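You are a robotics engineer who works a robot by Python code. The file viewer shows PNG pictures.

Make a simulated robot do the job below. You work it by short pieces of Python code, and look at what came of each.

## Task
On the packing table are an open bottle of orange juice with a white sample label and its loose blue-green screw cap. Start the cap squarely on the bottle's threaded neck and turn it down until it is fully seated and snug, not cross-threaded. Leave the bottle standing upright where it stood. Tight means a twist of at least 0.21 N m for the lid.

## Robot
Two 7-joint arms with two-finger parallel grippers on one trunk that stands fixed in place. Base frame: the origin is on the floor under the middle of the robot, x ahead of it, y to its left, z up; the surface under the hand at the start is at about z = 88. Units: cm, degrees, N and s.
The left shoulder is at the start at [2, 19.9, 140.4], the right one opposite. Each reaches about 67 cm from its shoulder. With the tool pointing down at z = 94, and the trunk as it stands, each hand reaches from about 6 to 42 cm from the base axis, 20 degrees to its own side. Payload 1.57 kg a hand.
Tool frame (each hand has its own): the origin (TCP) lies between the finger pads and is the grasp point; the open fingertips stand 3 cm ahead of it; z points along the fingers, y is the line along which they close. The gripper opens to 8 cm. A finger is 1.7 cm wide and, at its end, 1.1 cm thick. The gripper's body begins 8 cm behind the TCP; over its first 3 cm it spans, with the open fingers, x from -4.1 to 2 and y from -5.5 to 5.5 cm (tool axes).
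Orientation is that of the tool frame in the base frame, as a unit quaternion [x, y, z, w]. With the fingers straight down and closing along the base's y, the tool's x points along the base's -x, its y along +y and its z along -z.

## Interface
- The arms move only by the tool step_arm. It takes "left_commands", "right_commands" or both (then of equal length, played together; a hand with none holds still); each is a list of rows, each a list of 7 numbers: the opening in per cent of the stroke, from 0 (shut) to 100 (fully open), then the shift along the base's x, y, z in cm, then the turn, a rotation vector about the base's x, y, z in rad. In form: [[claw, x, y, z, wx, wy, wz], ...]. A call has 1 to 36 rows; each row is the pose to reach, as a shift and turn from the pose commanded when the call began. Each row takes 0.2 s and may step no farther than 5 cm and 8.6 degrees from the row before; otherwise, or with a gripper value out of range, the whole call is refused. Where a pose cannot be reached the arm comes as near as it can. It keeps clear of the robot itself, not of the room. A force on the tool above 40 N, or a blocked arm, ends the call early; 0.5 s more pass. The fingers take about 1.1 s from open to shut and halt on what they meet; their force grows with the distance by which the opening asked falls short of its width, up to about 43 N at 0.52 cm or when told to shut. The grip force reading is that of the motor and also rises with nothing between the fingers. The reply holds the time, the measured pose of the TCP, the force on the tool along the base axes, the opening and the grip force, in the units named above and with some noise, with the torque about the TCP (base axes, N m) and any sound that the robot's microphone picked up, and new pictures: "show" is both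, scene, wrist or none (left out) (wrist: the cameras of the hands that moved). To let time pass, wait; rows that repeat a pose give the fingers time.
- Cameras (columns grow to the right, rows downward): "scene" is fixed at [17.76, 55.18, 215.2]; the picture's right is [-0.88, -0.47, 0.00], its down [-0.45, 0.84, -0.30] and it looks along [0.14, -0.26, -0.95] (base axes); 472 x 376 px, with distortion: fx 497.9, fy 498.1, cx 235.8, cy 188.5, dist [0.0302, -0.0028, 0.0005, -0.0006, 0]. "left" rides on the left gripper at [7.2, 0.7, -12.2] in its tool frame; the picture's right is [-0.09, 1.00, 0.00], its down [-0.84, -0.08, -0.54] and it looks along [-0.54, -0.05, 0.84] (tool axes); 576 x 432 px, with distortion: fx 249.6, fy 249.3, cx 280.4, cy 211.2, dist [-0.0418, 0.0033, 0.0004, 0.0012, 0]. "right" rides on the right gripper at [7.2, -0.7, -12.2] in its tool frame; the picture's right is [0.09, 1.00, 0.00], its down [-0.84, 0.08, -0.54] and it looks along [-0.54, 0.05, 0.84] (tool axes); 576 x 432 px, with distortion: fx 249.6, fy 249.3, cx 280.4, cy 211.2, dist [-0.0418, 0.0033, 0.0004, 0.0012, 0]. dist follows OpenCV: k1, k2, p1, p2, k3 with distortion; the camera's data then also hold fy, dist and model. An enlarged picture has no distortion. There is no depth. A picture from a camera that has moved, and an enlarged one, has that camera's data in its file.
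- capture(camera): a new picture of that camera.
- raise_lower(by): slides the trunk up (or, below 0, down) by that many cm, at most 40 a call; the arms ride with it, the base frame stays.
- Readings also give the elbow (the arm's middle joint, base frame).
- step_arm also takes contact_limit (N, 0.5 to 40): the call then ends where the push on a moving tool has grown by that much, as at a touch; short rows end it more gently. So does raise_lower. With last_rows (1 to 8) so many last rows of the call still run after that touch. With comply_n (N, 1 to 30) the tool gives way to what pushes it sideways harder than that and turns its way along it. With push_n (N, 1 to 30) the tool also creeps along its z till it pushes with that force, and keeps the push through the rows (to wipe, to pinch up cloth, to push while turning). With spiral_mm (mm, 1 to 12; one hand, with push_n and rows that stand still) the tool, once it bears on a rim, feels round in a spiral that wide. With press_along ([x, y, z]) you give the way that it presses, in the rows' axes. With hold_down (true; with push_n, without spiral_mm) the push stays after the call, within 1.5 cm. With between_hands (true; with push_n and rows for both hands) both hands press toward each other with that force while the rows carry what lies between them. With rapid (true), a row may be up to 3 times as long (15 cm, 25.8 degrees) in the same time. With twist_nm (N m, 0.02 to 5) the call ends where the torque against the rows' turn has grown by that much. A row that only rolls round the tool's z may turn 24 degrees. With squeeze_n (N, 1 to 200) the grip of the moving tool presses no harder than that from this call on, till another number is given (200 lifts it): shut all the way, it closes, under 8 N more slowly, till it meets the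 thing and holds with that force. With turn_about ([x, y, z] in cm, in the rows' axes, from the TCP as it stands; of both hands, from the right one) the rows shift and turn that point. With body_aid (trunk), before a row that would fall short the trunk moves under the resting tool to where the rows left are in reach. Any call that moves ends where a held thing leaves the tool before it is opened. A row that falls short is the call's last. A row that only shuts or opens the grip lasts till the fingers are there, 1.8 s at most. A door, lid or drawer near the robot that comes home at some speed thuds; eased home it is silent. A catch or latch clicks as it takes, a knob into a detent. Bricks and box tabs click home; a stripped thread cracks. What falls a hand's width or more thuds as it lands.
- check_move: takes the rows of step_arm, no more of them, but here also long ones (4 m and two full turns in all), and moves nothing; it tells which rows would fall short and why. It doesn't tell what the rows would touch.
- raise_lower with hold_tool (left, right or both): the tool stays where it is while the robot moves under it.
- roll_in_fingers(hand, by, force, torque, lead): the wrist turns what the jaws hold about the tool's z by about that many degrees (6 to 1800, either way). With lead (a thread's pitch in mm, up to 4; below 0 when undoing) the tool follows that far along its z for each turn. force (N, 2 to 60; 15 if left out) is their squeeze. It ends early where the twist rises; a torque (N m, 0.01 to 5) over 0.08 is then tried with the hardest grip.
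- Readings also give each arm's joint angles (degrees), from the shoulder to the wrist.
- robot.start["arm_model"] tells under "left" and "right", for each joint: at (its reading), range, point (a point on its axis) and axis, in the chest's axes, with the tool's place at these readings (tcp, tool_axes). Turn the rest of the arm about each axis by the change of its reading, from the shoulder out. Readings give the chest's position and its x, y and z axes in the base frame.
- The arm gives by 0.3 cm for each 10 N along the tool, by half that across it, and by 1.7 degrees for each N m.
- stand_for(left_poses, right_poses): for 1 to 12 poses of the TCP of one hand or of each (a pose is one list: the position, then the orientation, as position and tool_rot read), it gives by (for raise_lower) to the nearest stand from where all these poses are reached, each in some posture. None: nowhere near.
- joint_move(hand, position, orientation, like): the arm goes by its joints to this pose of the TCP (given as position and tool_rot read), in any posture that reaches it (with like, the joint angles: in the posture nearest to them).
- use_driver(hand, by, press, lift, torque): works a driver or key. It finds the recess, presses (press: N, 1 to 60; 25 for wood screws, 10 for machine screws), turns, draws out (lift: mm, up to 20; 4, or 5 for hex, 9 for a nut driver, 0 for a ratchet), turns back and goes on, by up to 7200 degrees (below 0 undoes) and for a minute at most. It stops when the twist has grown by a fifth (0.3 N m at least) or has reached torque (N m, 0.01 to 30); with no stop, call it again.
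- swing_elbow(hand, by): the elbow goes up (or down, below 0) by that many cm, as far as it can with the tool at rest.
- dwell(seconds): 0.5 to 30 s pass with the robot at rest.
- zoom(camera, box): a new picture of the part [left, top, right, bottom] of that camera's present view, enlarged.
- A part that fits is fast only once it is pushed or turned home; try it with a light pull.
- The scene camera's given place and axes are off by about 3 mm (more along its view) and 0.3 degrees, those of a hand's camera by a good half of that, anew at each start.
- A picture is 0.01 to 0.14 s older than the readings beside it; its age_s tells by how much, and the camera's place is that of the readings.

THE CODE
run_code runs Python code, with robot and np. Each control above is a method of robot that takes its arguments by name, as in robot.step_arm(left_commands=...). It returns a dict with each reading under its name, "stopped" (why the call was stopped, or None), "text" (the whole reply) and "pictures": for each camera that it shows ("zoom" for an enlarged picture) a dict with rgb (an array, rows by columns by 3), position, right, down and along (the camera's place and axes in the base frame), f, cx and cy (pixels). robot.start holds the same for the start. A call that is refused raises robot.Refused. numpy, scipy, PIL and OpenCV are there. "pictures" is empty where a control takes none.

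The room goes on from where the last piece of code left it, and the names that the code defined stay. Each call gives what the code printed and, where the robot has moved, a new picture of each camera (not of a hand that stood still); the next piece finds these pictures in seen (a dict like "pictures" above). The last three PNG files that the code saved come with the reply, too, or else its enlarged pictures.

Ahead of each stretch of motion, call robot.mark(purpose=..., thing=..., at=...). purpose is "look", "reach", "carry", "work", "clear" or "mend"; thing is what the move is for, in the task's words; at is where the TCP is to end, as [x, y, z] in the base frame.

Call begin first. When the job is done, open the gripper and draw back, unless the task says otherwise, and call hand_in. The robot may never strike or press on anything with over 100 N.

Request:
begin()

```text
The code runs in /workdir/runs/start0.
clock: 0.0
left_position: [25.72, 35.72, 122.3]
left_tool_rot: [0.0, 1.0, 0.0, 0.0]
left_ft_force: [0.3, 0.3, -0.2]
left_moment: [0.01, 0.0, 0.03]
left_grip_width: 7.97
left_grasp_force: 0.0
left_joint angles: [-5.9, 95.7, 9.0, 117.0, 96.4, -90.2, 27.8]
left_elbow: [4.98, 43.83, 142.93]
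right_position: [34.82, 1.64, 119.86]
right_tool_rot: [0.0, 1.0, 0.001, 0.0]
right_ft_force: [0.0, 0.3, 0.3]
right_moment: [0.01, 0.01, -0.02]
right_grip_width: 8.02
right_grasp_force: 0.1
right_joint angles: [82.4, 2.8, -78.5, 77.0, -100.0, 99.0, -107.3]
right_elbow: [25.53, -18.51, 137.92]
trunk travel left (down, up): [-77.9, 46.1]
chest position: [-0.01, 0.02, 140.48]
chest axes: [[1.0, 0.0, 0.0], [0.0, 1.0, 0.0], [0.0, 0.0, 1.0]]
at 0 s; pictures: scene, right, left
```

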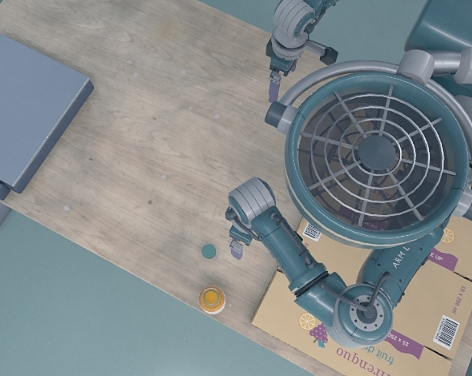

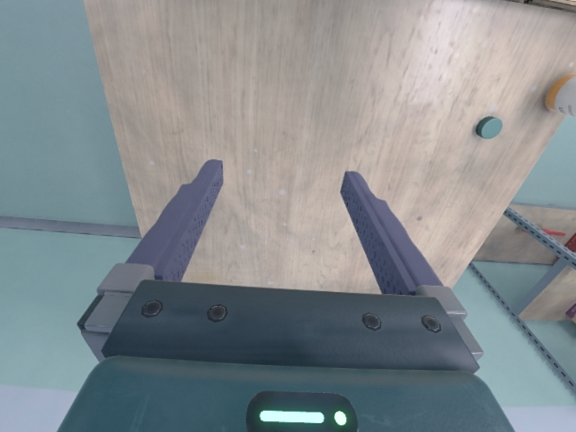

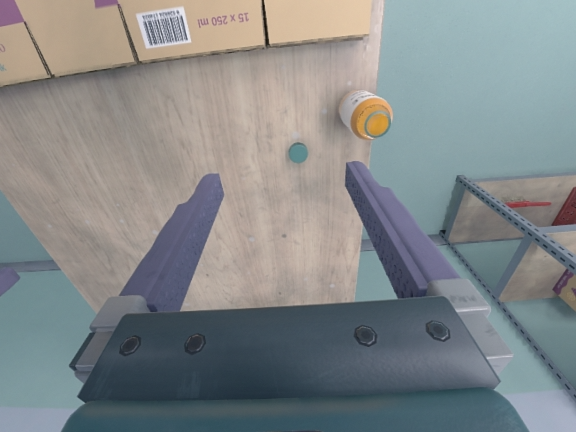

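```python
import json
from PIL import Image
print(robot.start.keys())
for k,v in robot.start['pictures'].items():
    print(k,{a:b for a,b in v.items() if a!='rgb'})
print(robot.start['arm_model'])
z1=robot.zoom(camera='scene',box=[170,230,260,330])
z2=robot.zoom(camera='left',box=[275,75,410,180])
z3=robot.zoom(camera='right',box=[460,60,576,150])
for z in (z1,z2,z3):
    print(z['text']); print({a:(b if a!='rgb' else b.shape) for a,b in z['pictures']['zoom'].items()})
```

```text
dict_keys(['stopped', 'text', 'clock', 'left_position', 'left_tool_rot', 'left_ft_force', 'left_moment', 'left_grip_width', 'left_grasp_force', 'left_joint angles', 'left_elbow', 'right_position', 'right_tool_rot', 'right_ft_force', 'right_moment', 'right_grip_width', 'right_grasp_force', 'right_joint angles', 'right_elbow', 'trunk travel left (down, up)', 'chest position', 'chest axes', 'pictures', 'arm_model'])
scene {'position': array([ 17.76,  55.18, 215.2 ]), 'right': array([-0.8819, -0.4714,  0.    ]), 'down': array([-0.4499,  0.8417, -0.2987]), 'along': array([ 0.1408, -0.2634, -0.9543]), 'f': 497.9, 'cx': 235.8, 'cy': 188.5, 'fy': 498.1, 'dist': array([ 0.0302, -0.0028,  0.0005, -0.0006,  0.    ]), 'model': 'radial', 'age_s': 0.042}
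right {'position': array([ 27.63,   1.04, 131.89]), 'right': array([-9.170e-02,  9.958e-01,  4.000e-04]), 'down': array([0.8374, 0.0769, 0.5412]), 'along': array([ 0.5389,  0.0499, -0.8409]), 'f': 249.6, 'cx': 280.4, 'cy': 211.2, 'fy': 249.3, 'dist': array([-0.0418,  0.0033,  0.0004,  0.0012,  0.    ]), 'model': 'radial', 'age_s': 0.027}
left {'position': array([ 18.33,  36.26, 134.37]), 'right': array([0.0921, 0.9957, 0.001 ]), 'down': array([ 0.8361, -0.0779,  0.5429]), 'along': array([ 0.5407, -0.0491, -0.8398]), 'f': 249.6, 'cx': 280.4, 'cy': 211.2, 'fy': 249.3, 'dist': array([-0.0418,  0.0033,  0.0004,  0.0012,  0.    ]), 'model': 'radial', 'age_s': 0.023}
{'left': {'at': [-5.87, 95.7, 8.98, 116.97, 96.45, -90.17, 27.76], 'range': [[-66.0, 170.0], [-23.0, 147.0], [-147.0, 147.0], [2.0, 144.0], [-164.0, 164.0], [-115.0, 115.0], [-172.0, 172.0]], 'point': [[2.0, 13.78, 0.0], [2.0, 19.89, 0.0], [2.07, 27.03, 0.71], [4.86, 43.66, 2.5], [12.32, 42.67, 2.82], [25.62, 35.69, 2.86], [25.62, 35.69, -2.64]], 'axis': [[0.0, -1.0, 0.0], [0.9948, 0.0, -0.1022], [-0.0102, -0.9951, -0.0988], [0.0549, 0.0981, -0.9937], [-0.8853, 0.4651, -0.003], [-0.4651, -0.8853, -0.0001], [0.0, -0.0001, 1.0]], 'slides': [False, False, False, False, False, False, False], 'tcp': [25.62, 35.69, -18.14], 'tool_axes': [[-1.0, -0.0007, 0.0], [-0.0007, 1.0, 0.0001], [0.0, 0.0001, -1.0]]}, 'right': {'at': [82.39, 2.75, -78.52, 76.98, -100.02, 98.99, -107.31], 'range': [[-66.0, 170.0], [-23.0, 147.0], [-147.0, 147.0], [2.0, 144.0], [-164.0, 164.0], [-115.0, 115.0], [-172.0, 172.0]], 'point': [[2.0, -13.78, 0.0], [2.0, -19.89, 0.0], [9.1, -20.24, -0.95], [25.87, -18.48, -2.66], [30.44, -12.51, -2.01], [34.85, 1.64, 0.34], [34.85, 1.64, -5.16]], 'axis': [[0.0, -1.0, 0.0], [-0.1324, 0.0, -0.9912], [0.9901, -0.048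, -0.1323], [0.1203, -0.1988, 0.9726], [0.2941, 0.9429, 0.1564], [-0.9546, 0.2977, 0.0], [0.0, 0.0001, -1.0]], 'slides': [False, False, False, False, False, False, False], 'tcp': [34.85, 1.64, -20.66], 'tool_axes': [[-1.0, 0.0002, 0.0], [0.0002, 1.0, 0.0001], [0.0, 0.0001, -1.0]]}}
3.78 times; it has an f, cx and cy of its own
{'position': array([ 17.76,  55.18, 215.2 ]), 'right': array([-0.8819, -0.4714,  0.    ]), 'down': array([-0.4499,  0.8417, -0.2987]), 'along': array([ 0.1408, -0.2634, -0.9543]), 'f': 1881.5, 'cx': 314.4, 'cy': -156.7, 'age_s': 0.042, 'rgb': (376, 472, 3)}
4.01 times; it has an f, cx and cy of its own
{'position': array([ 18.33,  36.26, 134.37]), 'right': array([0.0921, 0.9957, 0.001 ]), 'down': array([ 0.8361, -0.0779,  0.5429]), 'along': array([ 0.5407, -0.0491, -0.8398]), 'f': 1001.8, 'cx': 33.3, 'cy': 560.5, 'age_s': 0.023, 'rgb': (435, 576, 3)}
4.32 times; it has an f, cx and cy of its own
{'position': array([ 27.63,   1.04, 131.89]), 'right': array([-9.170e-02,  9.958e-01,  4.000e-04]), 'down': array([0.8374, 0.0769, 0.5412]), 'along': array([ 0.5389,  0.0499, -0.8409]), 'f': 1078.1, 'cx': -792.9, 'cy': 704.8, 'age_s': 0.027, 'rgb': (435, 576, 3)}
at 0 s; pictures: 002_zoom.png, 003_zoom.png, 004_zoom.png
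```

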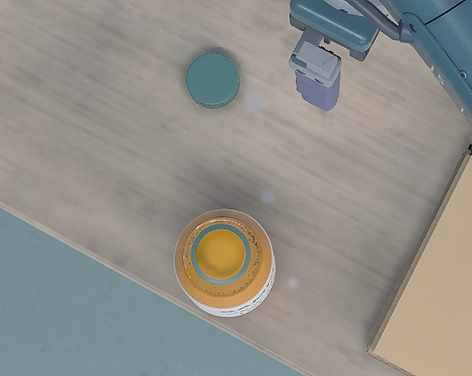

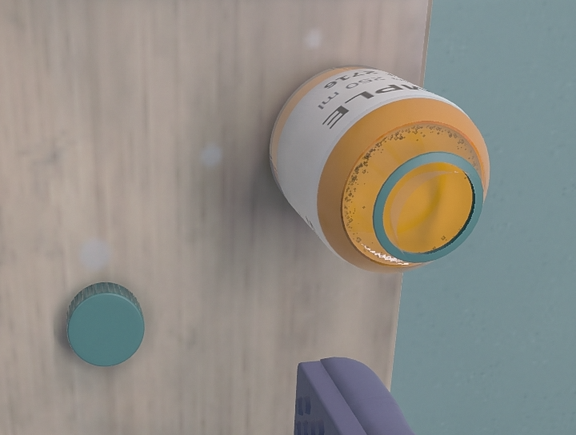

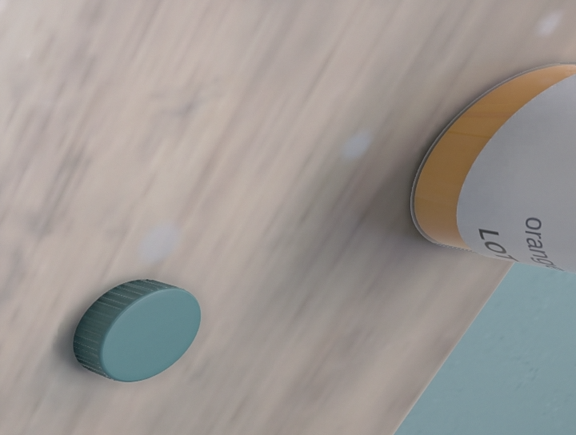

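```python
import cv2
from scipy.optimize import least_squares
from scipy.spatial.transform import Rotation as Rot
def ray(p,u,v):
    if 'dist' in p:
        K=np.array([[p['f'],0,p['cx']],[0,p['fy'],p['cy']],[0,0,1.]])
        x,y=cv2.undistortPoints(np.array([[[u,v]]],float),K,np.array(p['dist'])).ravel()
    else:
        x=(u-p['cx'])/p['f']; y=(v-p['cy'])/p['f']
    d=np.array(p['along'])+x*np.array(p['right'])+y*np.array(p['down'])
    return np.array(p['position']),d/np.linalg.norm(d)
def proj(p,P):
    P=np.atleast_2d(P)-p['position']
    c=np.stack([P@p['right'],P@p['down'],P@p['along']],1)
    if 'dist' in p:
        K=np.array([[p['f'],0,p['cx']],[0,p['fy'],p['cy']],[0,0,1.]])
        return cv2.projectPoints(c,np.zeros(3),np.zeros(3),K,np.array(p['dist']))[0].reshape(-1,2)
    return np.stack([p['cx']+p['f']*c[:,0]/c[:,2],p['cy']+p['f']*c[:,1]/c[:,2]],1)
def tri(rs):
    A=np.zeros((3,3));b=np.zeros(3)
    for o,d in rs:
        M=np.eye(3)-np.outer(d,d);A+=M;b+=M@o
    P=np.linalg.solve(A,b)
    return P,[round(float(np.linalg.norm(np.cross(P-o,d))),2) for o,d in rs]
def onz(p,u,v,z):
    o,d=ray(p,u,v);return o+d*(z-o[2])/d[2]
S,L,R=[z['pictures']['zoom'] for z in (z1,z2,z3)]
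print('cap top',tri([ray(S,212,79),ray(L,105.5,330),ray(R,150.5,334)]))
print('cap top LR',tri([ray(L,105.5,330),ray(R,150.5,334)]))
print('neck',tri([ray(S,221,254),ray(L,428,207)]))
print('spots',tri([ray(S,256,100),ray(L,93,256),ray(R,160,243)]),tri([ray(S,268,197),ray(L,210,155),ray(R,357,144)]),tri([ray(S,292,283),ray(L,314,38),ray(R,550,21)]))
print('spots',tri([ray(L,93,256),ray(R,160,243)]),tri([ray(L,210,155),ray(R,357,144)]),tri([ray(L,314,38),ray(R,550,21)]))
for n in ['scene','left','right']:
    Image.fromarray(robot.start['pictures'][n]['rgb']).resize((1152,int(1152*robot.start['pictures'][n]['rgb'].shape[0]/robot.start['pictures'][n]['rgb'].shape[1])),Image.LANCZOS).save(f'big_{n}.png')
```

```text
cap top (array([34.74024917, 38.25235477, 89.24373141]), [0.2, 0.21, 0.04])
cap top LR (array([34.78428555, 38.13029069, 89.39037257]), [0.09, 0.09])
neck (array([27.66457344, 48.75176237, 99.77048158]), [0.14, 0.14])
spots (array([31.65980419, 37.92157193, 87.8354222 ]), [0.25, 0.21, 0.05]) (array([27.8034908 , 43.29842687, 87.66051182]), [0.21, 0.17, 0.04]) (array([23.64103087, 47.54928159, 87.55715822]), [0.13, 0.13, 0.01])
spots (array([31.75195863, 37.81082208, 87.97147918]), [0.06, 0.06]) (array([27.89089641, 43.19672495, 87.79063252]), [0.05, 0.05]) (array([23.7039613 , 47.51048322, 87.6088654 ]), [0.06, 0.06])
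at 0 s; pictures: big_scene.png, big_left.png, big_right.png
```

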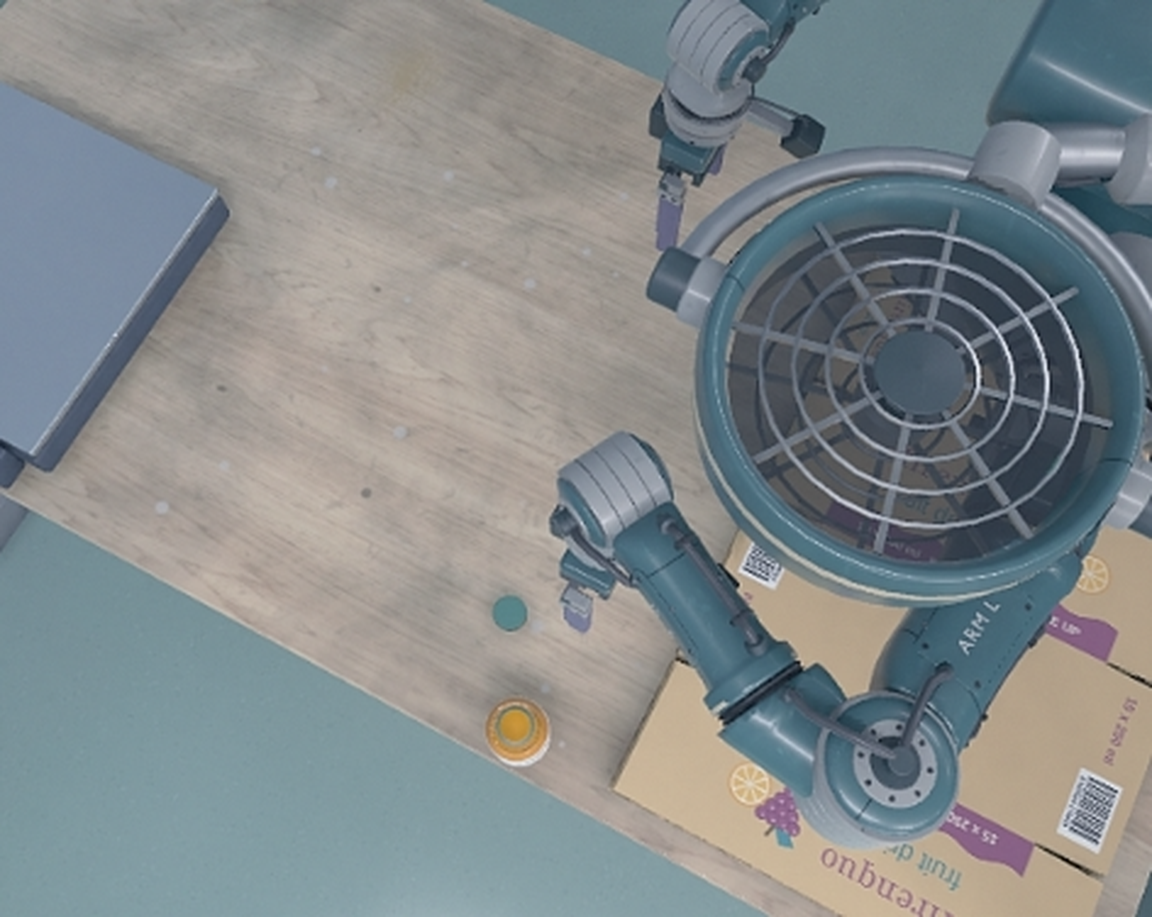

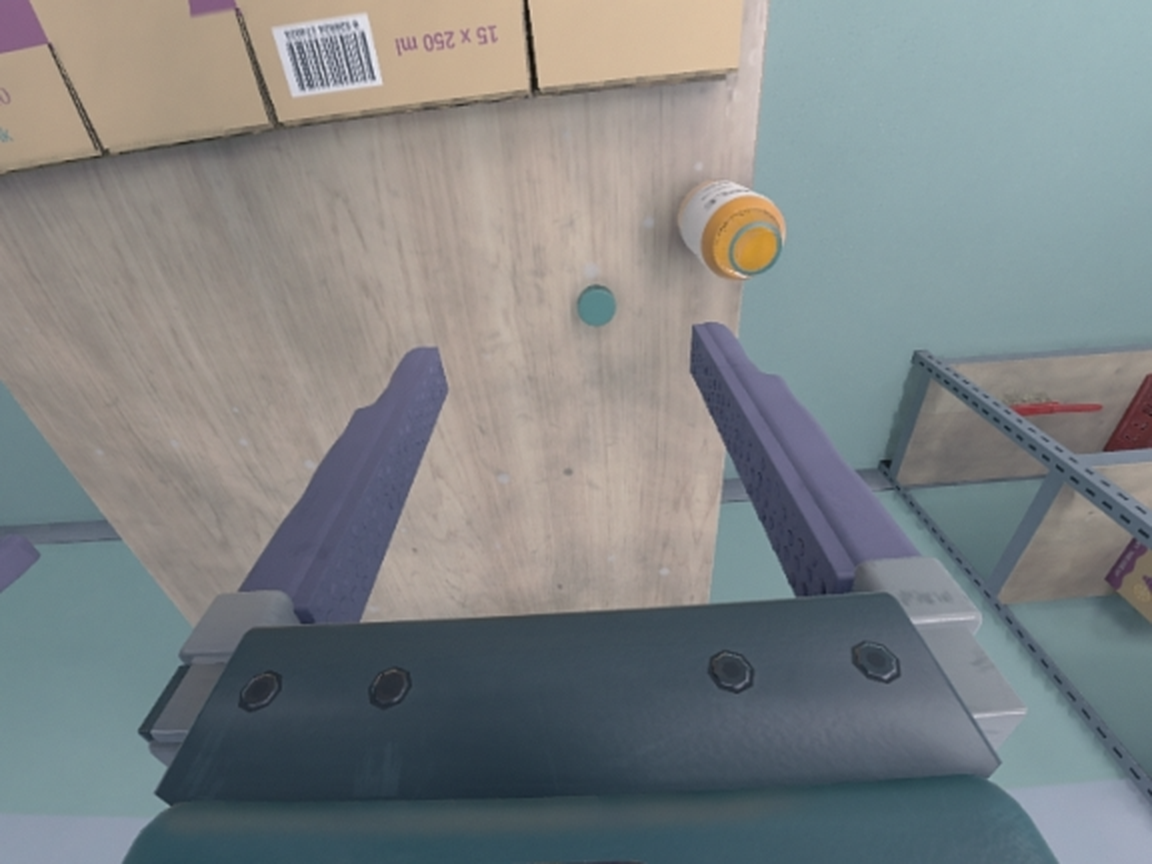

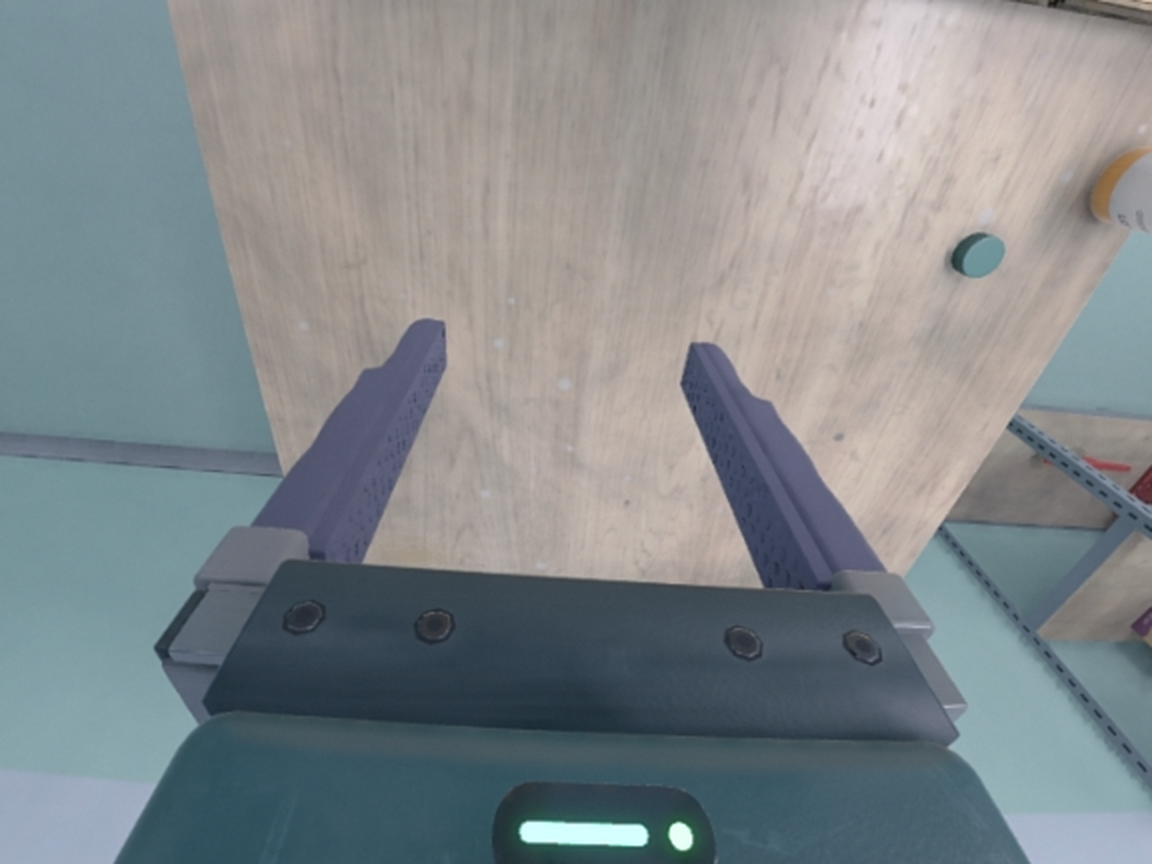

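```python
P0=robot.start['pictures']
k=1152/472
print('carton corner top',tri([ray(P0['scene'],616/k,790/k),ray(P0['left'],739/2,68/2)]))
print('carton seam top',tri([ray(P0['scene'],678/k,659/k),ray(P0['left'],535/2,90/2)]))
print('barcode',tri([ray(P0['scene'],761/k,563/k),ray(P0['left'],328/2,55/2)]))
for uv in [(0,495),(500,765),(790,915),(480,0),(660,80),(1150,700),(1120,915)]:
    print('edge',uv,onz(P0['scene'],uv[0]/k,uv[1]/k,87.9))
for uv in [(768,10),(742,290),(712,590)]:
    print('edgeL',onz(P0['left'],uv[0]/2,uv[1]/2,87.9))
z4=robot.zoom(camera='left',box=[325,82,409,145]); z5=robot.zoom(camera='scene',box=[187,280,237,320])
def quat(zdir,ydir):
    z=np.array(zdir,float);z/=np.linalg.norm(z);y=np.array(ydir,float);y-=z*(y@z);y/=np.linalg.norm(y)
    return Rot.from_matrix(np.stack([np.cross(y,z),y,z],1))
d=np.array([25.7,68.6,0]);d/=np.linalg.norm(d)
q=quat(d,[d[1],-d[0],0]);print(q.as_matrix())
print(robot.stand_for(right_poses=[[27.7-2*d[0],48.75-2*d[1],94]+list(q.as_quat())])['text'])
print(robot.stand_for(left_poses=[[34.75,38.2,91.1,0,1,0,0],[27.7,48.75,102,0,1,0,0],[27.7,48.75,107,0,1,0,0]])['text'])
```

```text
carton corner top (array([16.80618748, 49.08199109, 91.7183465 ]), [0.28, 0.28])
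carton seam top (array([16.98970177, 34.4042938 , 89.20006088]), [0.12, 0.12])
barcode (array([ 14.41485575,  24.52300919, 102.43402666]), [0.4, 0.4])
edge (0, 495) [89.50116421 52.81632245 87.9       ]
edge (500, 765) [28.01124576 52.26191198 87.9       ]
edge (790, 915) [-3.93615857 51.24389055 87.9       ]
edge (480, 0) [ 75.1322065  -27.06881752  87.9       ]
edge (660, 80) [ 50.26653145 -27.39606507  87.9       ]
edge (1150, 700) [-27.65792768  14.97021163  87.9       ]
edge (1120, 915) [-32.13765327  35.95144867  87.9       ]
edgeL [13.4529589  52.10505177 87.9       ]
edgeL [34.87140941 52.10406808 87.9       ]
edgeL [78.70785372 52.42964299 87.9       ]
[[ 0.          0.93644133  0.35082423]
 [ 0.         -0.35082423  0.93644133]
 [ 1.          0.          0.        ]]
by: None
by: -20.0
at 0 s; pictures: scene, 005_zoom.png, 006_zoom.png
```

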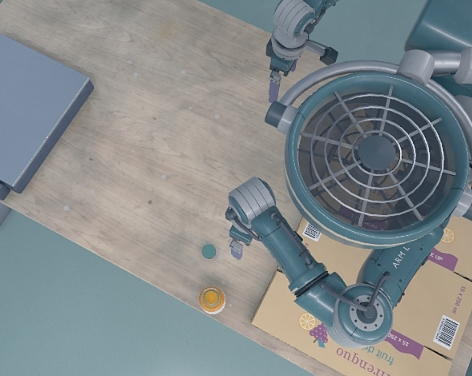

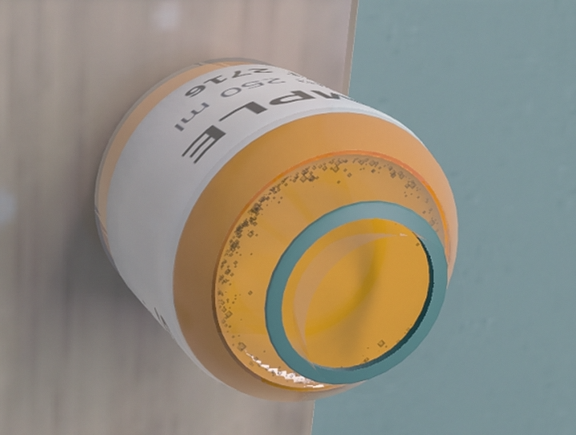

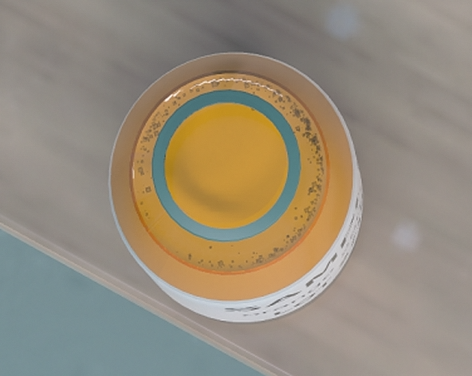

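```python
Rdown=Rot.from_quat([0,1,0,0])
def qyaw(a): return list((Rot.from_euler('z',a,degrees=True)*Rdown).as_quat())
for p in ([34.75,38.2,91.1],[27.7,48.75,102],[27.7,48.75,107]):
    for a in (0,165):
        print(p,a,robot.stand_for(left_poses=[p+qyaw(a)])['text'])
p0=np.array(robot.start['left_position'])
def row(g,p,a,p0=p0): return [g]+list(np.array(p)-p0)+[0,0,np.radians(a)]
r=robot.check_move(left_commands=[row(80,[31,37,108],85),row(70,[34.75,38.2,98],165),row(70,[34.75,38.2,91.2],165),row(70,[33,40,106],165),row(70,[27.7,48.75,106],170),row(70,[27.7,48.75,103],170)])
print(r['text'])
# enhance neck
for nm,z in (('nl',z4),('ns',z5)):
    im=z['pictures']['zoom']['rgb']
    lab=cv2.cvtColor(im,cv2.COLOR_RGB2LAB)
    b=cv2.createCLAHE(6,(6,6)).apply(cv2.GaussianBlur(im[:,:,2],(0,0),1))
    Image.fromarray(b).resize((im.shape[1]*2,im.shape[0]*2),Image.LANCZOS).save(nm+'.png')
```

```text
[34.75, 38.2, 91.1] 0 by: -30.0
[34.75, 38.2, 91.1] 165 by: -30.0
[27.7, 48.75, 102] 0 by: -20.0
[27.7, 48.75, 102] 165 by: -20.0
[27.7, 48.75, 107] 0 by: -10.0
[27.7, 48.75, 107] 165 by: -10.0
left hand would fall short: row 1, 2, 3, 4, 5, 6 (row 1: the arm would meet the robot's body; short by 2.6 cm and 14.0 degrees; another posture of the arm reaches the last pose; with body_aid the robot looks for a place from which the rows are in reach)
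at 0 s; pictures: scene, nl.png, ns.png
```

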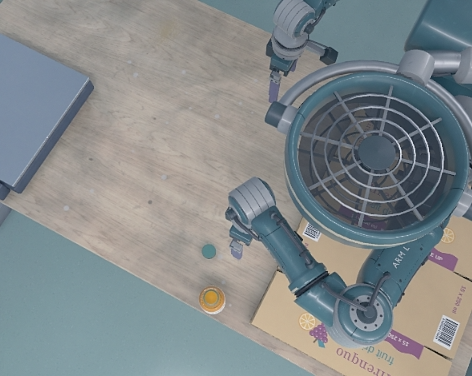

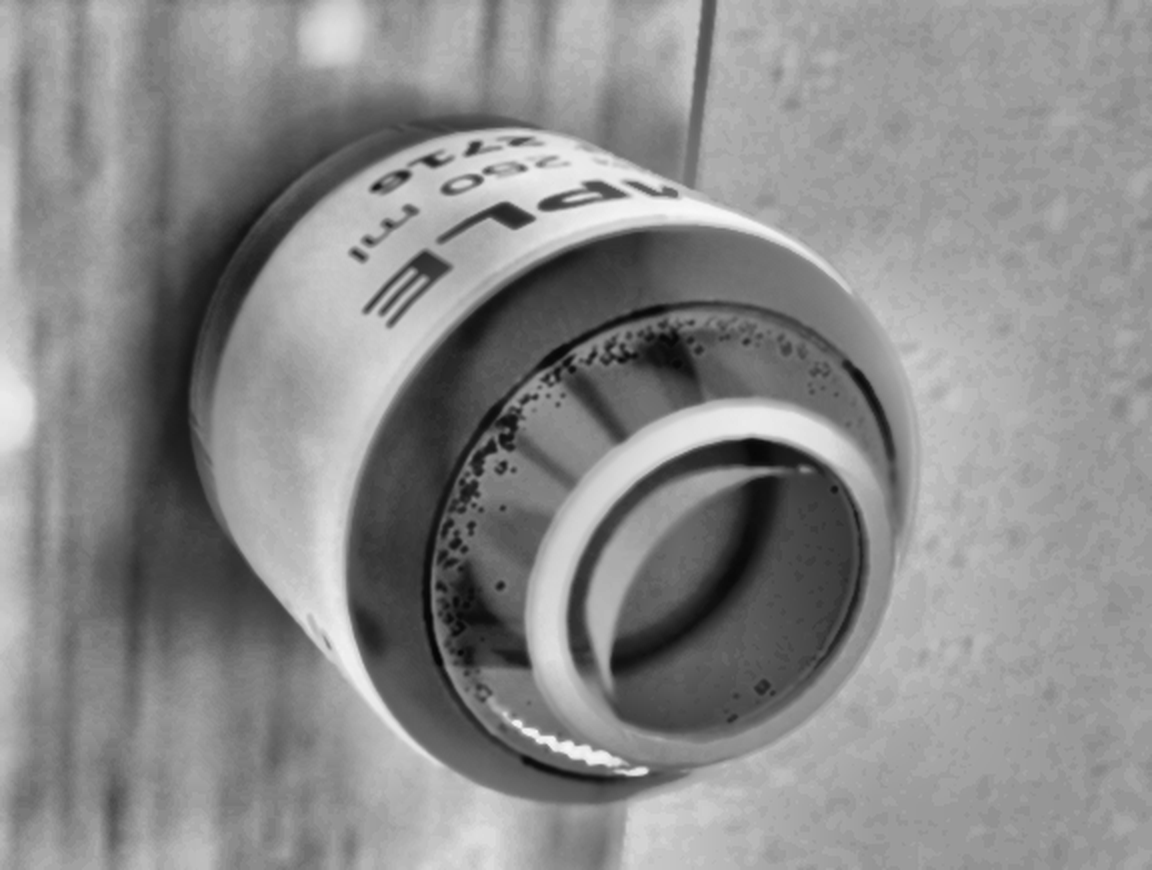

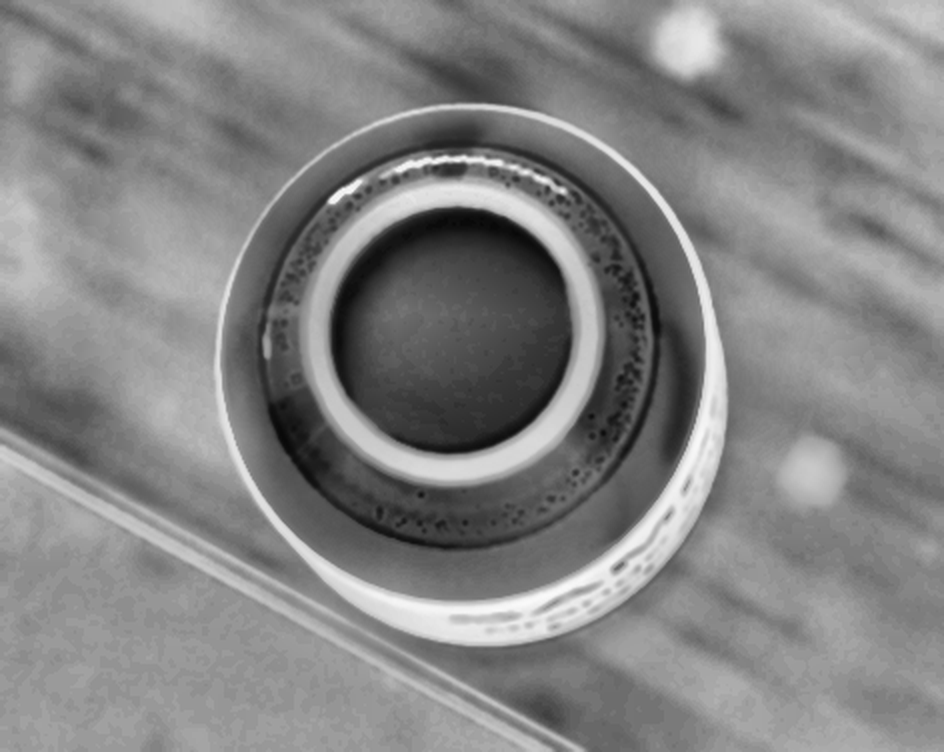

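```python
def chk(rows):
    return robot.check_move(left_commands=rows)['text']
for a in (0,20,40,60,85,120,140,-30,-90,-160):
    print('inplace',a,chk([row(80,p0,a)]))
for a in (0,40,85,120,-60):
    for p in ([31,37,122],[31,37,115],[31,37,108],[34.75,38.2,115],[34.75,38.2,108],[34.75,38.2,100]):
        print(p,a,chk([row(80,p,a)])[:200])
```

```text
inplace 0 every row is in reach
inplace 20 every row is in reach
inplace 40 every row is in reach
inplace 60 every row is in reach
inplace 85 every row is in reach
inplace 120 every row is in reach
inplace 140 every row is in reach
inplace -30 every row is in reach
inplace -90 every row is in reach
inplace -160 every row is in reach
[31, 37, 122] 0 every row is in reach
[31, 37, 115] 0 every row is in reach
[31, 37, 108] 0 left hand would fall short: row 1 (row 1: the arm would meet the robot's body; short by 2.8 cm and 0.0 degrees; another posture of the arm reaches the last pose; with body_aid the robot looks for a pl
[34.75, 38.2, 115] 0 left hand would fall short: row 1 (row 1: the arm would meet the robot's body; short by 1.9 cm and 0.0 degrees; another posture of the arm reaches the last pose; with body_aid the robot looks for a pl
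[34.75, 38.2, 108] 0 left hand would fall short: row 1 (row 1: the arm would meet the robot's body; short by 5.6 cm and 0.0 degrees; another posture of the arm reaches the last pose; with body_aid the robot looks for a pl
[34.75, 38.2, 100] 0 left hand would fall short: row 1 (row 1: the arm would meet the robot's body; short by 11.2 cm and 0.0 degrees; another posture of the arm reaches the last pose; with body_aid the robot looks for a p
[31, 37, 122] 40 every row is in reach
[31, 37, 115] 40 every row is in reach
[31, 37, 108] 40 left hand would fall short: row 1 (row 1: the arm would meet the robot's body; short by 2.4 cm and 6.0 degrees; another posture of the arm reaches the last pose; with body_aid the robot looks for a pl
[34.75, 38.2, 115] 40 left hand would fall short: row 1 (row 1: the arm would meet the robot's body; short by 2.6 cm and 8.0 degrees; another posture of the arm reaches the last pose; with body_aid the robot looks for a pl
[34.75, 38.2, 108] 40 left hand would fall short: row 1 (row 1: the arm would meet the robot's body; short by 5.6 cm and 13.0 degrees; another posture of the arm reaches the last pose; with body_aid the robot looks for a p
[34.75, 38.2, 100] 40 left hand would fall short: row 1 (row 1: the arm would meet the robot's body; short by 11.2 cm and 19.0 degrees; another posture of the arm reaches the last pose; with body_aid the robot looks for a 
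[31, 37, 122] 85 every row is in reach
[31, 37, 115] 85 every row is in reach
[31, 37, 108] 85 left hand would fall short: row 1 (row 1: the arm would meet the robot's body; short by 2.6 cm and 14.0 degrees; another posture of the arm reaches the last pose; with body_aid the robot looks for a p
[34.75, 38.2, 115] 85 left hand would fall short: row 1 (row 1: the arm would meet the robot's body; short by 2.0 cm and 14.0 degrees; another posture of the arm reaches the last pose; with body_aid the robot looks for a p
[34.75, 38.2, 108] 85 left hand would fall short: row 1 (row 1: the arm would meet the robot's body; short by 5.8 cm and 30.0 degrees; another posture of the arm reaches the last pose; with body_aid the robot looks for a p
[34.75, 38.2, 100] 85 left hand would fall short: row 1 (row 1: the arm would meet the robot's body; short by 11.7 cm and 41.0 degrees; another posture of the arm reaches the last pose; with body_aid the robot looks for a 
[31, 37, 122] 120 every row is in reach
[31, 37, 115] 120 every row is in reach
[31, 37, 108] 120 left hand would fall short: row 1 (row 1: the arm would meet the robot's body; short by 2.2 cm and 18.0 degrees; another posture of the arm reaches the last pose; with body_aid the robot looks for a p
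[34.75, 38.2, 115] 120 left hand would fall short: row 1 (row 1: the arm would meet the robot's body; short by 2.1 cm and 21.0 degrees; another posture of the arm reaches the last pose; with body_aid the robot looks for a p
[34.75, 38.2, 108] 120 left hand would fall short: row 1 (row 1: the arm would meet the robot's body; short by 5.7 cm and 39.0 degrees; another posture of the arm reaches the last pose; with body_aid the robot looks for a p
[34.75, 38.2, 100] 120 left hand would fall short: row 1 (row 1: the arm would meet the robot's body; short by 11.4 cm and 56.0 degrees; another posture of the arm reaches the last pose; with body_aid the robot looks for a 
[31, 37, 122] -60 every row is in reach
[31, 37, 115] -60 every row is in reach
[31, 37, 108] -60 left hand would fall short: row 1 (row 1: the arm would meet the robot's body; short by 2.9 cm and 12.0 degrees; another posture of the arm reaches the last pose; with body_aid the robot looks for a p
[34.75, 38.2, 115] -60 left hand would fall short: row 1 (row 1: the arm would meet the robot's body; short by 2.3 cm and 12.0 degrees; another posture of the arm reaches the last pose; with body_aid the robot looks for a p
[34.75, 38.2, 108] -60 left hand would fall short: row 1 (row 1: the arm would meet the robot's body; short by 6.5 cm and 22.0 degrees; another posture of the arm reaches the last pose; with body_aid the robot looks for a p
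[34.75, 38.2, 100] -60 left hand would fall short: row 1 (row 1: the arm would meet the robot's body; short by 11.4 cm and 29.0 degrees; another posture of the arm reaches the last pose; with body_aid the robot looks for a
at 0 s; pictures: scene
```

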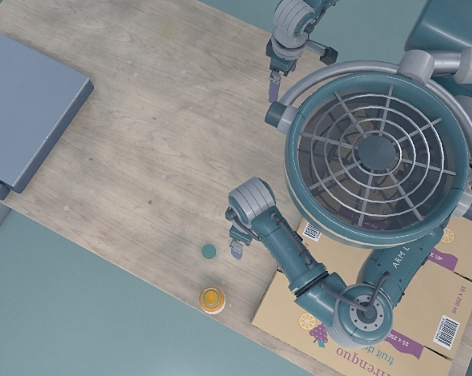

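```python
za=robot.zoom(camera='scene',box=[270,50,472,250]); zb=robot.zoom(camera='scene',box=[372,0,472,140]); zc=robot.zoom(camera='scene',box=[250,190,472,376])
for uv in [(616,790),(678,659),(735,535),(1105,885),(1110,665),(1150,690),(1150,520),(1150,800)]:
    print(uv,onz(P0['scene'],uv[0]/k,uv[1]/k,102.4).round(1),onz(P0['scene'],uv[0]/k,uv[1]/k,90).round(1))
for uv in [(739,68),(535,90),(275,123),(104,152),(0,170),(50,45),(238,10),(527,0),(742,0)]:
    print('L',uv,onz(P0['left'],uv[0]/2,uv[1]/2,102.4).round(1),onz(P0['left'],uv[0]/2,uv[1]/2,90).round(1))
for nm,z in (('a',za),('b',zb),('c',zc)):
    im=z['pictures']['zoom']['rgb'];Image.fromarray(im).resize((im.shape[1]*2,im.shape[0]*2),Image.LANCZOS).save(nm+'.png')
```

```text
(616, 790) [ 16.6  49.6 102.4] [16.5 49.  90. ]
(678, 659) [ 17.   36.6 102.4] [16.9 34.5 90. ]
(735, 535) [ 17.5  23.5 102.4] [17.4 20.  90. ]
(1105, 885) [-24.5  36.5 102.4] [-29.1  34.4  90. ]
(1110, 665) [-18.2  18.3 102.4] [-22.2  14.2  90. ]
(1150, 690) [-22.2  18.7 102.4] [-26.6  14.7  90. ]
(1150, 520) [-16.7   3.5 102.4] [-20.5  -2.2  90. ]
(1150, 800) [-25.5  27.9 102.4] [-30.2  24.9  90. ]
L (739, 68) [ 17.4  45.9 102.4] [17.  49.6 90. ]
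L (535, 90) [ 17.5  35.  102.4] [17.1 34.5 90. ]
L (275, 123) [ 17.5  20.2 102.4] [17.1 14.  90. ]
L (104, 152) [ 17.6   9.4 102.4] [17.3 -1.  90. ]
L (0, 170) [ 17.6   2.3 102.4] [ 17.4 -10.9  90. ]
L (50, 45) [ 12.3   9.3 102.4] [10.  -1.2 90. ]
L (238, 10) [ 12.3  20.2 102.4] [ 9.9 14.  90. ]
L (527, 0) [ 13.5  35.  102.4] [11.7 34.5 90. ]
L (742, 0) [ 14.5  45.8 102.4] [13.  49.5 90. ]
at 0 s; pictures: a.png, b.png, c.png
```

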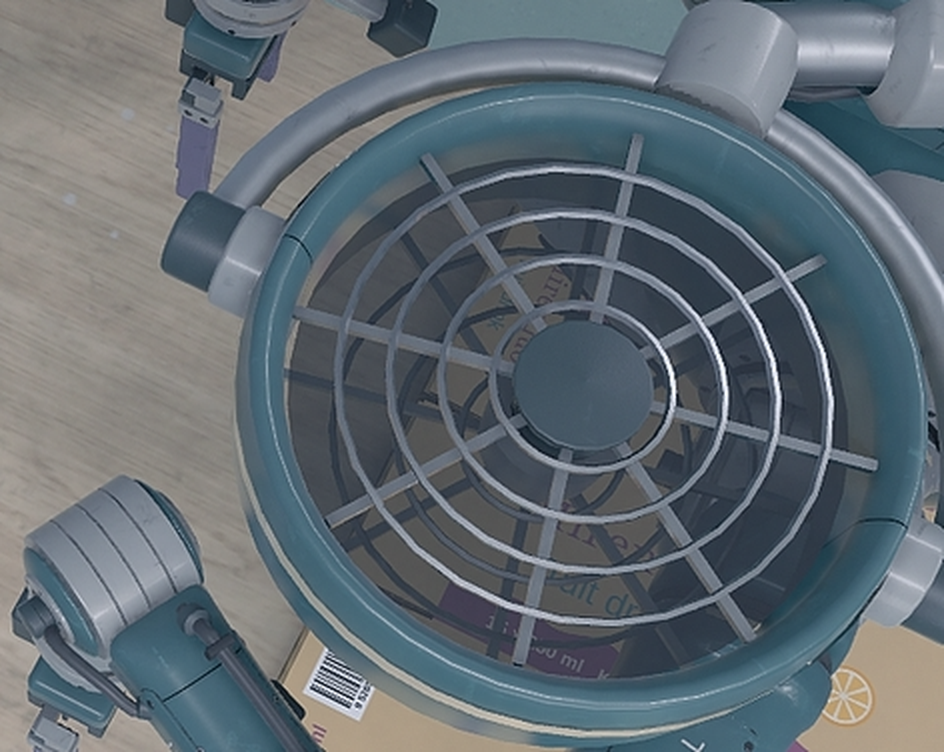

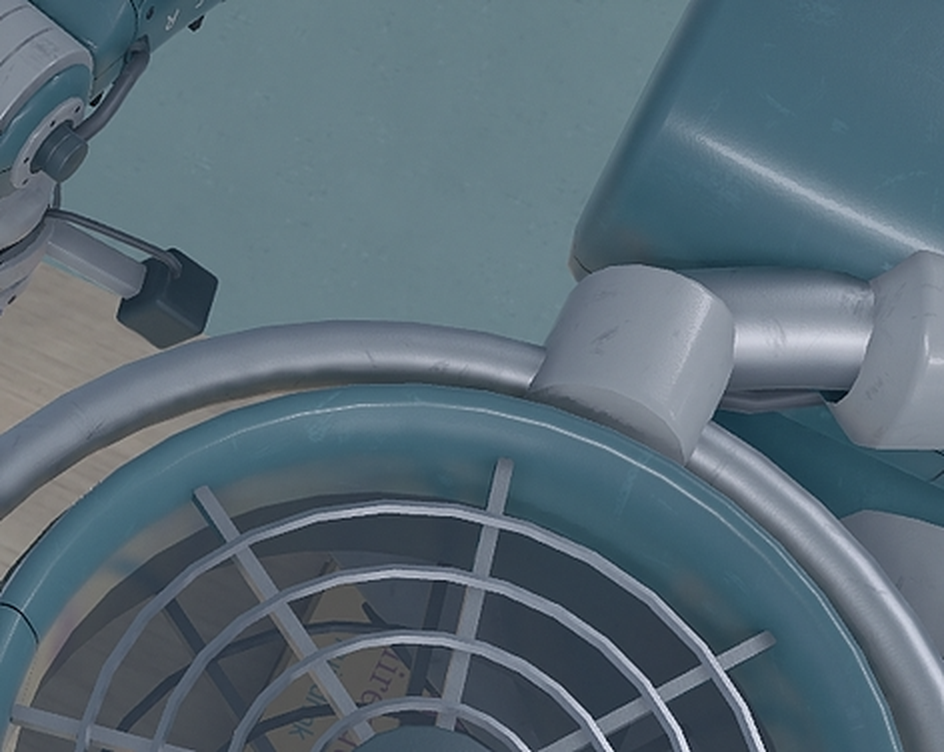

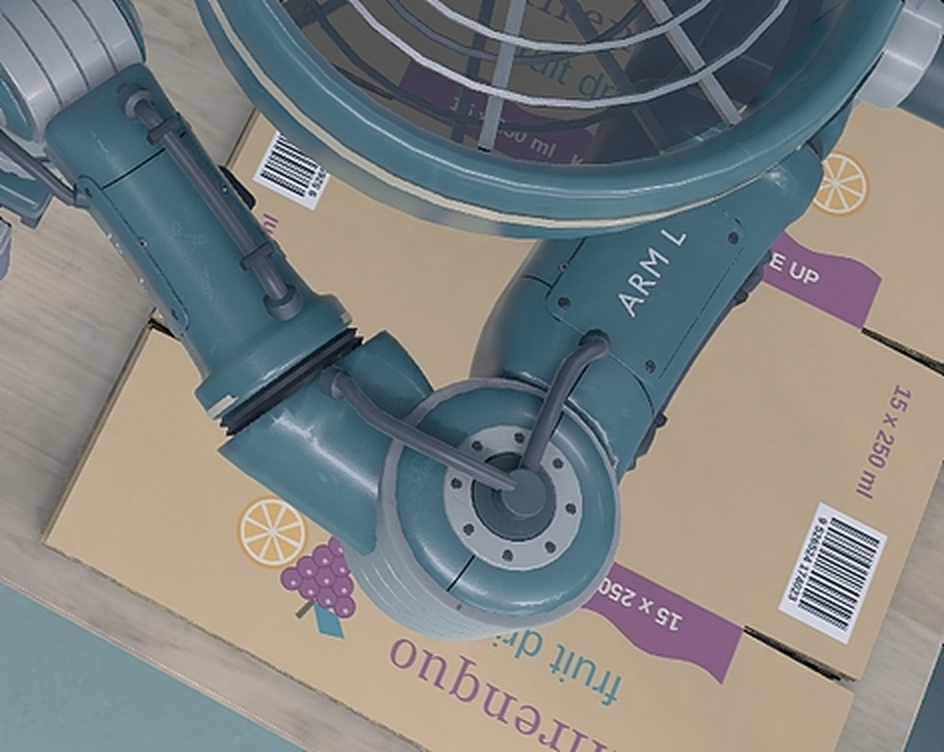

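```python
zd=robot.zoom(camera='scene',box=[350,90,460,220])
im=zd['pictures']['zoom']['rgb'].astype(float)
im=np.clip((im-35)*3.0,0,255).astype(np.uint8)
Image.fromarray(im).resize((im.shape[1]*2,im.shape[0]*2),Image.LANCZOS).save('d.png')
for h in (8,12,16,20,24,28):
    for nm,pre in (('direct',[]),('downfirst',[row(85,[26,35.7,112],50)]),('in',[row(85,[26,32,112],50)])):
        rows=pre+[row(70,[34.75,38.2,97+h],150),row(70,[34.75,38.2,91.2+h],150),row(70,[33,40,106+h],150),row(70,[27.7,48.75,106+h],165),row(70,[27.7,48.75,103+h],165),row(70,[27.7,48.75,103+h],10),row(70,[27.7,48.75,103+h],-140)]
        print(h,nm,chk(rows)[:170])
```

```text
8 direct left hand would fall short: row 1, 2, 3 (row 1: the arm would meet the robot's body; short by 7.7 cm and 59.0 degrees; another posture of the arm reaches the last pose; w
8 downfirst left hand would fall short: row 2, 3, 4 (row 2: the arm would meet the robot's body; short by 6.9 cm and 60.0 degrees; another posture of the arm reaches the last pose; w
8 in left hand would fall short: row 2, 3, 4 (row 2: the arm would meet the robot's body; short by 8.6 cm and 66.0 degrees; another posture of the arm reaches the last pose; w
12 direct left hand would fall short: row 1, 2, 3 (row 1: the arm would meet the robot's body; short by 5.1 cm and 48.0 degrees; another posture of the arm reaches the last pose; w
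12 downfirst left hand would fall short: row 2, 3, 4 (row 2: the arm would meet the robot's body; short by 4.7 cm and 50.0 degrees; another posture of the arm reaches the last pose; w
12 in left hand would fall short: row 2, 3, 4 (row 2: the arm would meet the robot's body; short by 6.4 cm and 58.0 degrees; another posture of the arm reaches the last pose; w
16 direct left hand would fall short: row 1, 2, 3 (row 1: the arm would meet the robot's body; short by 2.8 cm and 32.0 degrees; another posture of the arm reaches the last pose; w
16 downfirst left hand would fall short: row 2, 3, 4 (row 2: the arm would meet the robot's body; short by 3.1 cm and 35.0 degrees; another posture of the arm reaches the last pose; w
16 in left hand would fall short: row 2, 3, 4 (row 2: the arm would meet the robot's body; short by 4.4 cm and 41.0 degrees; another posture of the arm reaches the last pose; w
20 direct left hand would fall short: row 1, 2, 3, 4 (row 1: the arm would meet the robot's body; short by 1.2 cm and 18.0 degrees; another posture of the arm reaches the last pose
20 downfirst left hand would fall short: row 2, 3, 4, 5 (row 2: the arm would meet the robot's body; short by 2.0 cm and 18.0 degrees; another posture of the arm reaches the last pose
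20 in left hand would fall short: row 2, 3, 4, 5 (row 2: the arm would meet the robot's body; short by 2.5 cm and 21.0 degrees; another posture of the arm reaches the last pose
24 direct left hand would fall short: row 1, 2, 3, 4 (row 1: the arm would meet the robot's body; short by 0.5 cm and 7.0 degrees; another posture of the arm reaches the last pose;
24 downfirst left hand would fall short: row 2, 3, 4, 5 (row 2: the arm would meet the robot's body; short by 1.0 cm and 8.0 degrees; another posture of the arm reaches the last pose;
24 in left hand would fall short: row 2, 3, 4, 5 (row 2: the arm would meet the robot's body; short by 1.1 cm and 8.0 degrees; another posture of the arm reaches the last pose;
28 direct left hand would fall short: row 1, 2, 3, 4, 5, 6, 7 (row 1: the arm would meet the robot's body; short by 2.8 cm and 43.0 degrees; the last pose is in reach with the trun
28 downfirst left hand would fall short: row 2, 3, 4, 5, 6, 7, 8 (row 2: the arm would meet the robot's body; short by 2.6 cm and 16.0 degrees; the last pose is in reach with the trun
28 in left hand would fall short: row 2, 3, 4, 5, 6, 7, 8 (row 2: the arm would meet the robot's body; short by 2.8 cm and 16.0 degrees; the last pose is in reach with the trun
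at 0 s; pictures: scene, d.png
```

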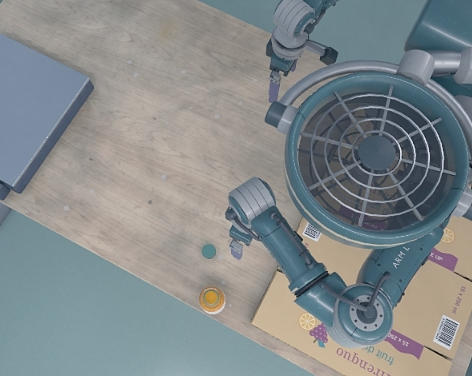

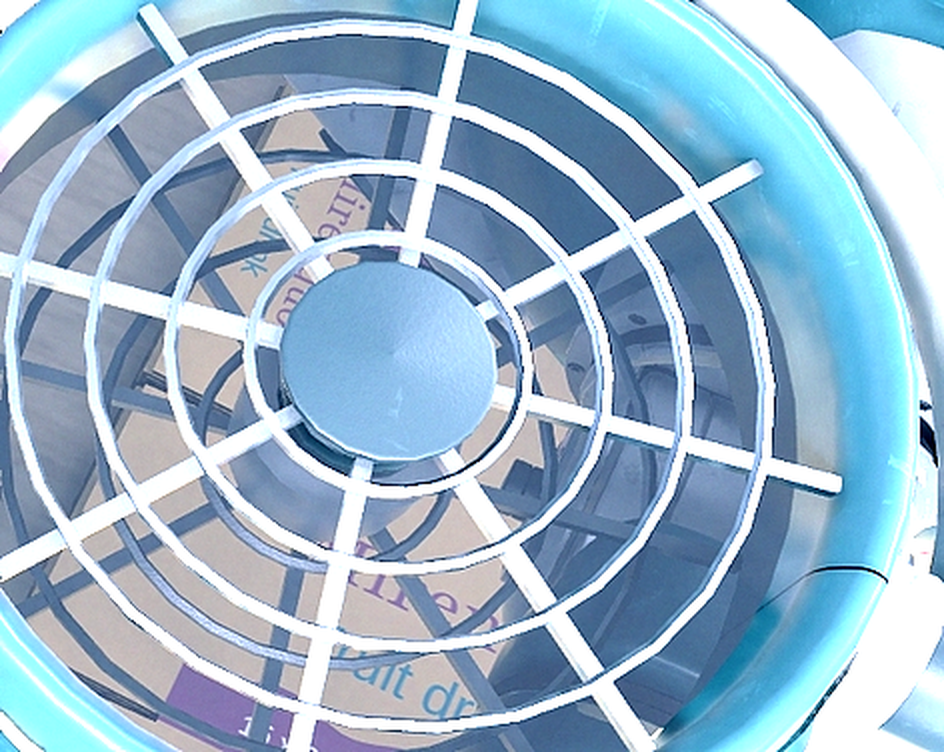

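```python
AM=robot.start['arm_model']
def fk(q,hand='left'):
    m=AM[hand];Rm=np.eye(3);t=np.zeros(3);pts=[]
    for i in range(7):
        p=np.array(m['point'][i]);a=np.array(m['axis'][i]);a=a/np.linalg.norm(a)
        pts.append(Rm@p+t)
        Ri=Rot.from_rotvec(a*np.radians(q[i]-m['at'][i])).as_matrix()
        t=t+Rm@(p-Ri@p);Rm=Rm@Ri
    return Rm@np.array(m['tcp'])+t,Rm@np.array(m['tool_axes']).T,np.array(pts)
def ik(p,yaw,chz,q0,ez=None,hand='left'):
    Rt=Rot.from_quat(qyaw(yaw));rg=np.array(AM[hand]['range'])
    def f(q):
        P,Rm,pts=fk(q,hand)
        e=list(P+[0,0,chz]-np.array(p))+list((Rot.from_matrix(Rm)*Rt.inv()).as_rotvec()*30)
        e+=list((q-np.array(q0))*0.0005)
        if ez is not None:e.append((pts[3][2]-ez)*0.1)
        return e
    s=least_squares(f,np.clip(q0,rg[:,0]+1,rg[:,1]-1),bounds=(rg[:,0],rg[:,1]))
    P,Rm,pts=fk(s.x,hand)
    return s.x.round(1),(pts[3]+[0,0,chz]).round(1),round(float(np.linalg.norm(s.fun[:6])),2)
np.set_printoptions(suppress=True,linewidth=150)
for h in (10,14):
  for p in ([34.75,38.2,101],[34.75,38.2,91.2],[27.7,48.75,106],[27.7,48.75,103]):
    for ez in (-5,-9,-13):
        print(h,p,ez,*ik(p,160,140.48-h,[60,50,60,60,100,-80,150],ez))
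for h in (0,4,8,10,12,14):
    print(h,chk([row(70,[34.75,38.2,91.2+h],160)])[95:260])
```

```text
10 [34.75, 38.2, 101] -5 [ 51.6  63.8 -55.1  80.5  74.5 -86.9 172. ] [ 12.7  40.4 123.9] 0.07
10 [34.75, 38.2, 101] -9 [ 40.8  58.9 -36.7  80.8  65.8 -94.1 169.7] [ 12.6  39.6 121.5] 0.0
10 [34.75, 38.2, 101] -13 [  31.6   46.6  -12.4   80.8   48.4 -106.3  161.7] [ 13.   36.9 117.5] 0.0
10 [34.75, 38.2, 91.2] -5 [  75.5   55.  -116.3   64.4   99.9  -52.1  168.1] [ 16.9  38.1 125.4] 0.0
10 [34.75, 38.2, 91.2] -9 [ 51.4  56.1 -73.4  64.4  77.7 -66.7 167.7] [ 14.5  38.4 121.4] 0.0
10 [34.75, 38.2, 91.2] -13 [ 33.7  48.5 -37.   64.4  57.7 -79.8 162.1] [ 13.2  36.8 117.5] 0.0
10 [27.7, 48.75, 106] -5 [ 17.2  76.4  -9.2  79.3  75.6 -95.6 151.7] [  6.3  43.  125.5] 0.0
10 [27.7, 48.75, 106] -9 [  16.6   64.1    7.3   79.3   59.4 -107.9  146.5] [  7.4  41.6 121.5] 0.0
10 [27.7, 48.75, 106] -13 [  19.7   55.9   15.2   79.3   47.1 -115.   140.8] [  8.7  40.1 119.3] 0.02
10 [27.7, 48.75, 103] -5 [ 18.1  77.3 -18.3  77.5  78.2 -87.6 151.7] [  6.3  43.  125.5] 0.0
10 [27.7, 48.75, 103] -9 [ 12.9  65.5   2.4  77.5  62.7 -99.6 147.5] [  6.8  41.7 121.5] 0.0
10 [27.7, 48.75, 103] -13 [  17.9   50.9   17.9   77.5   41.1 -112.2  137.3] [  8.8  39.  117.5] 0.0
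14 [34.75, 38.2, 101] -5 [ 49.9  63.1 -43.2  83.5  71.9 -97.5 172. ] [ 12.7  40.4 119.9] 0.06
14 [34.75, 38.2, 101] -9 [  41.2   57.   -26.8   83.7   62.9 -104.9  169.1] [ 13.   39.3 117.5] 0.0
14 [34.75, 38.2, 101] -13 [  35.6   46.1   -8.7   83.7   47.4 -115.   161.6] [ 13.9  36.8 114.3] 0.01
14 [34.75, 38.2, 91.2] -5 [ 68.9  62.  -93.9  72.9  86.9 -65.6 171.9] [ 14.6  39.8 121.4] 0.0
14 [34.75, 38.2, 91.2] -9 [ 45.2  58.7 -55.6  72.9  70.9 -78.5 169.3] [ 13.2  39.2 117.5] 0.0
14 [34.75, 38.2, 91.2] -13 [ 31.   48.9 -25.5  72.9  53.6 -90.7 162.8] [ 12.6  37.2 113.5] 0.0
14 [27.7, 48.75, 106] -5 [  23.    74.5   -3.6   79.9   71.8 -106.6  150.9] [  7.   42.9 121.5] 0.0
14 [27.7, 48.75, 106] -9 [  23.6   65.9    6.7   80.    59.9 -115.   146.9] [  8.2  41.9 118.8] 0.01
14 [27.7, 48.75, 106] -13 [  23.4   65.8    7.    80.1   59.8 -115.   146.8] [  8.2  41.8 118.8] 0.06
14 [27.7, 48.75, 103] -5 [ 18.   76.   -7.2  79.6  74.8 -98.3 151.6] [  6.4  43.  121.5] 0.0
14 [27.7, 48.75, 103] -9 [  18.4   63.5    8.5   79.6   58.  -110.7  146. ] [  7.7  41.5 117.5] 0.0
14 [27.7, 48.75, 103] -13 [  20.2   58.6   13.2   79.7   50.6 -115.   142.6] [  8.5  40.6 116.1] 0.03
0  and 91.0 degrees; the last pose is in reach with the trunk moved by -10.0 cm; with body_aid the robot looks for a place from which the rows are in reach)
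4  and 85.0 degrees; another posture of the arm reaches the last pose; with body_aid the robot looks for a place from which the rows are in reach)
8  and 76.0 degrees; another posture of the arm reaches the last pose; with body_aid the robot looks for a place from which the rows are in reach)
10  and 72.0 degrees; another posture of the arm reaches the last pose; with body_aid the robot looks for a place from which the rows are in reach)
12 and 68.0 degrees; another posture of the arm reaches the last pose; with body_aid the robot looks for a place from which the rows are in reach)
14 and 62.0 degrees; another posture of the arm reaches the last pose; with body_aid the robot looks for a place from which the rows are in reach)
at 0 s; pictures: scene
```

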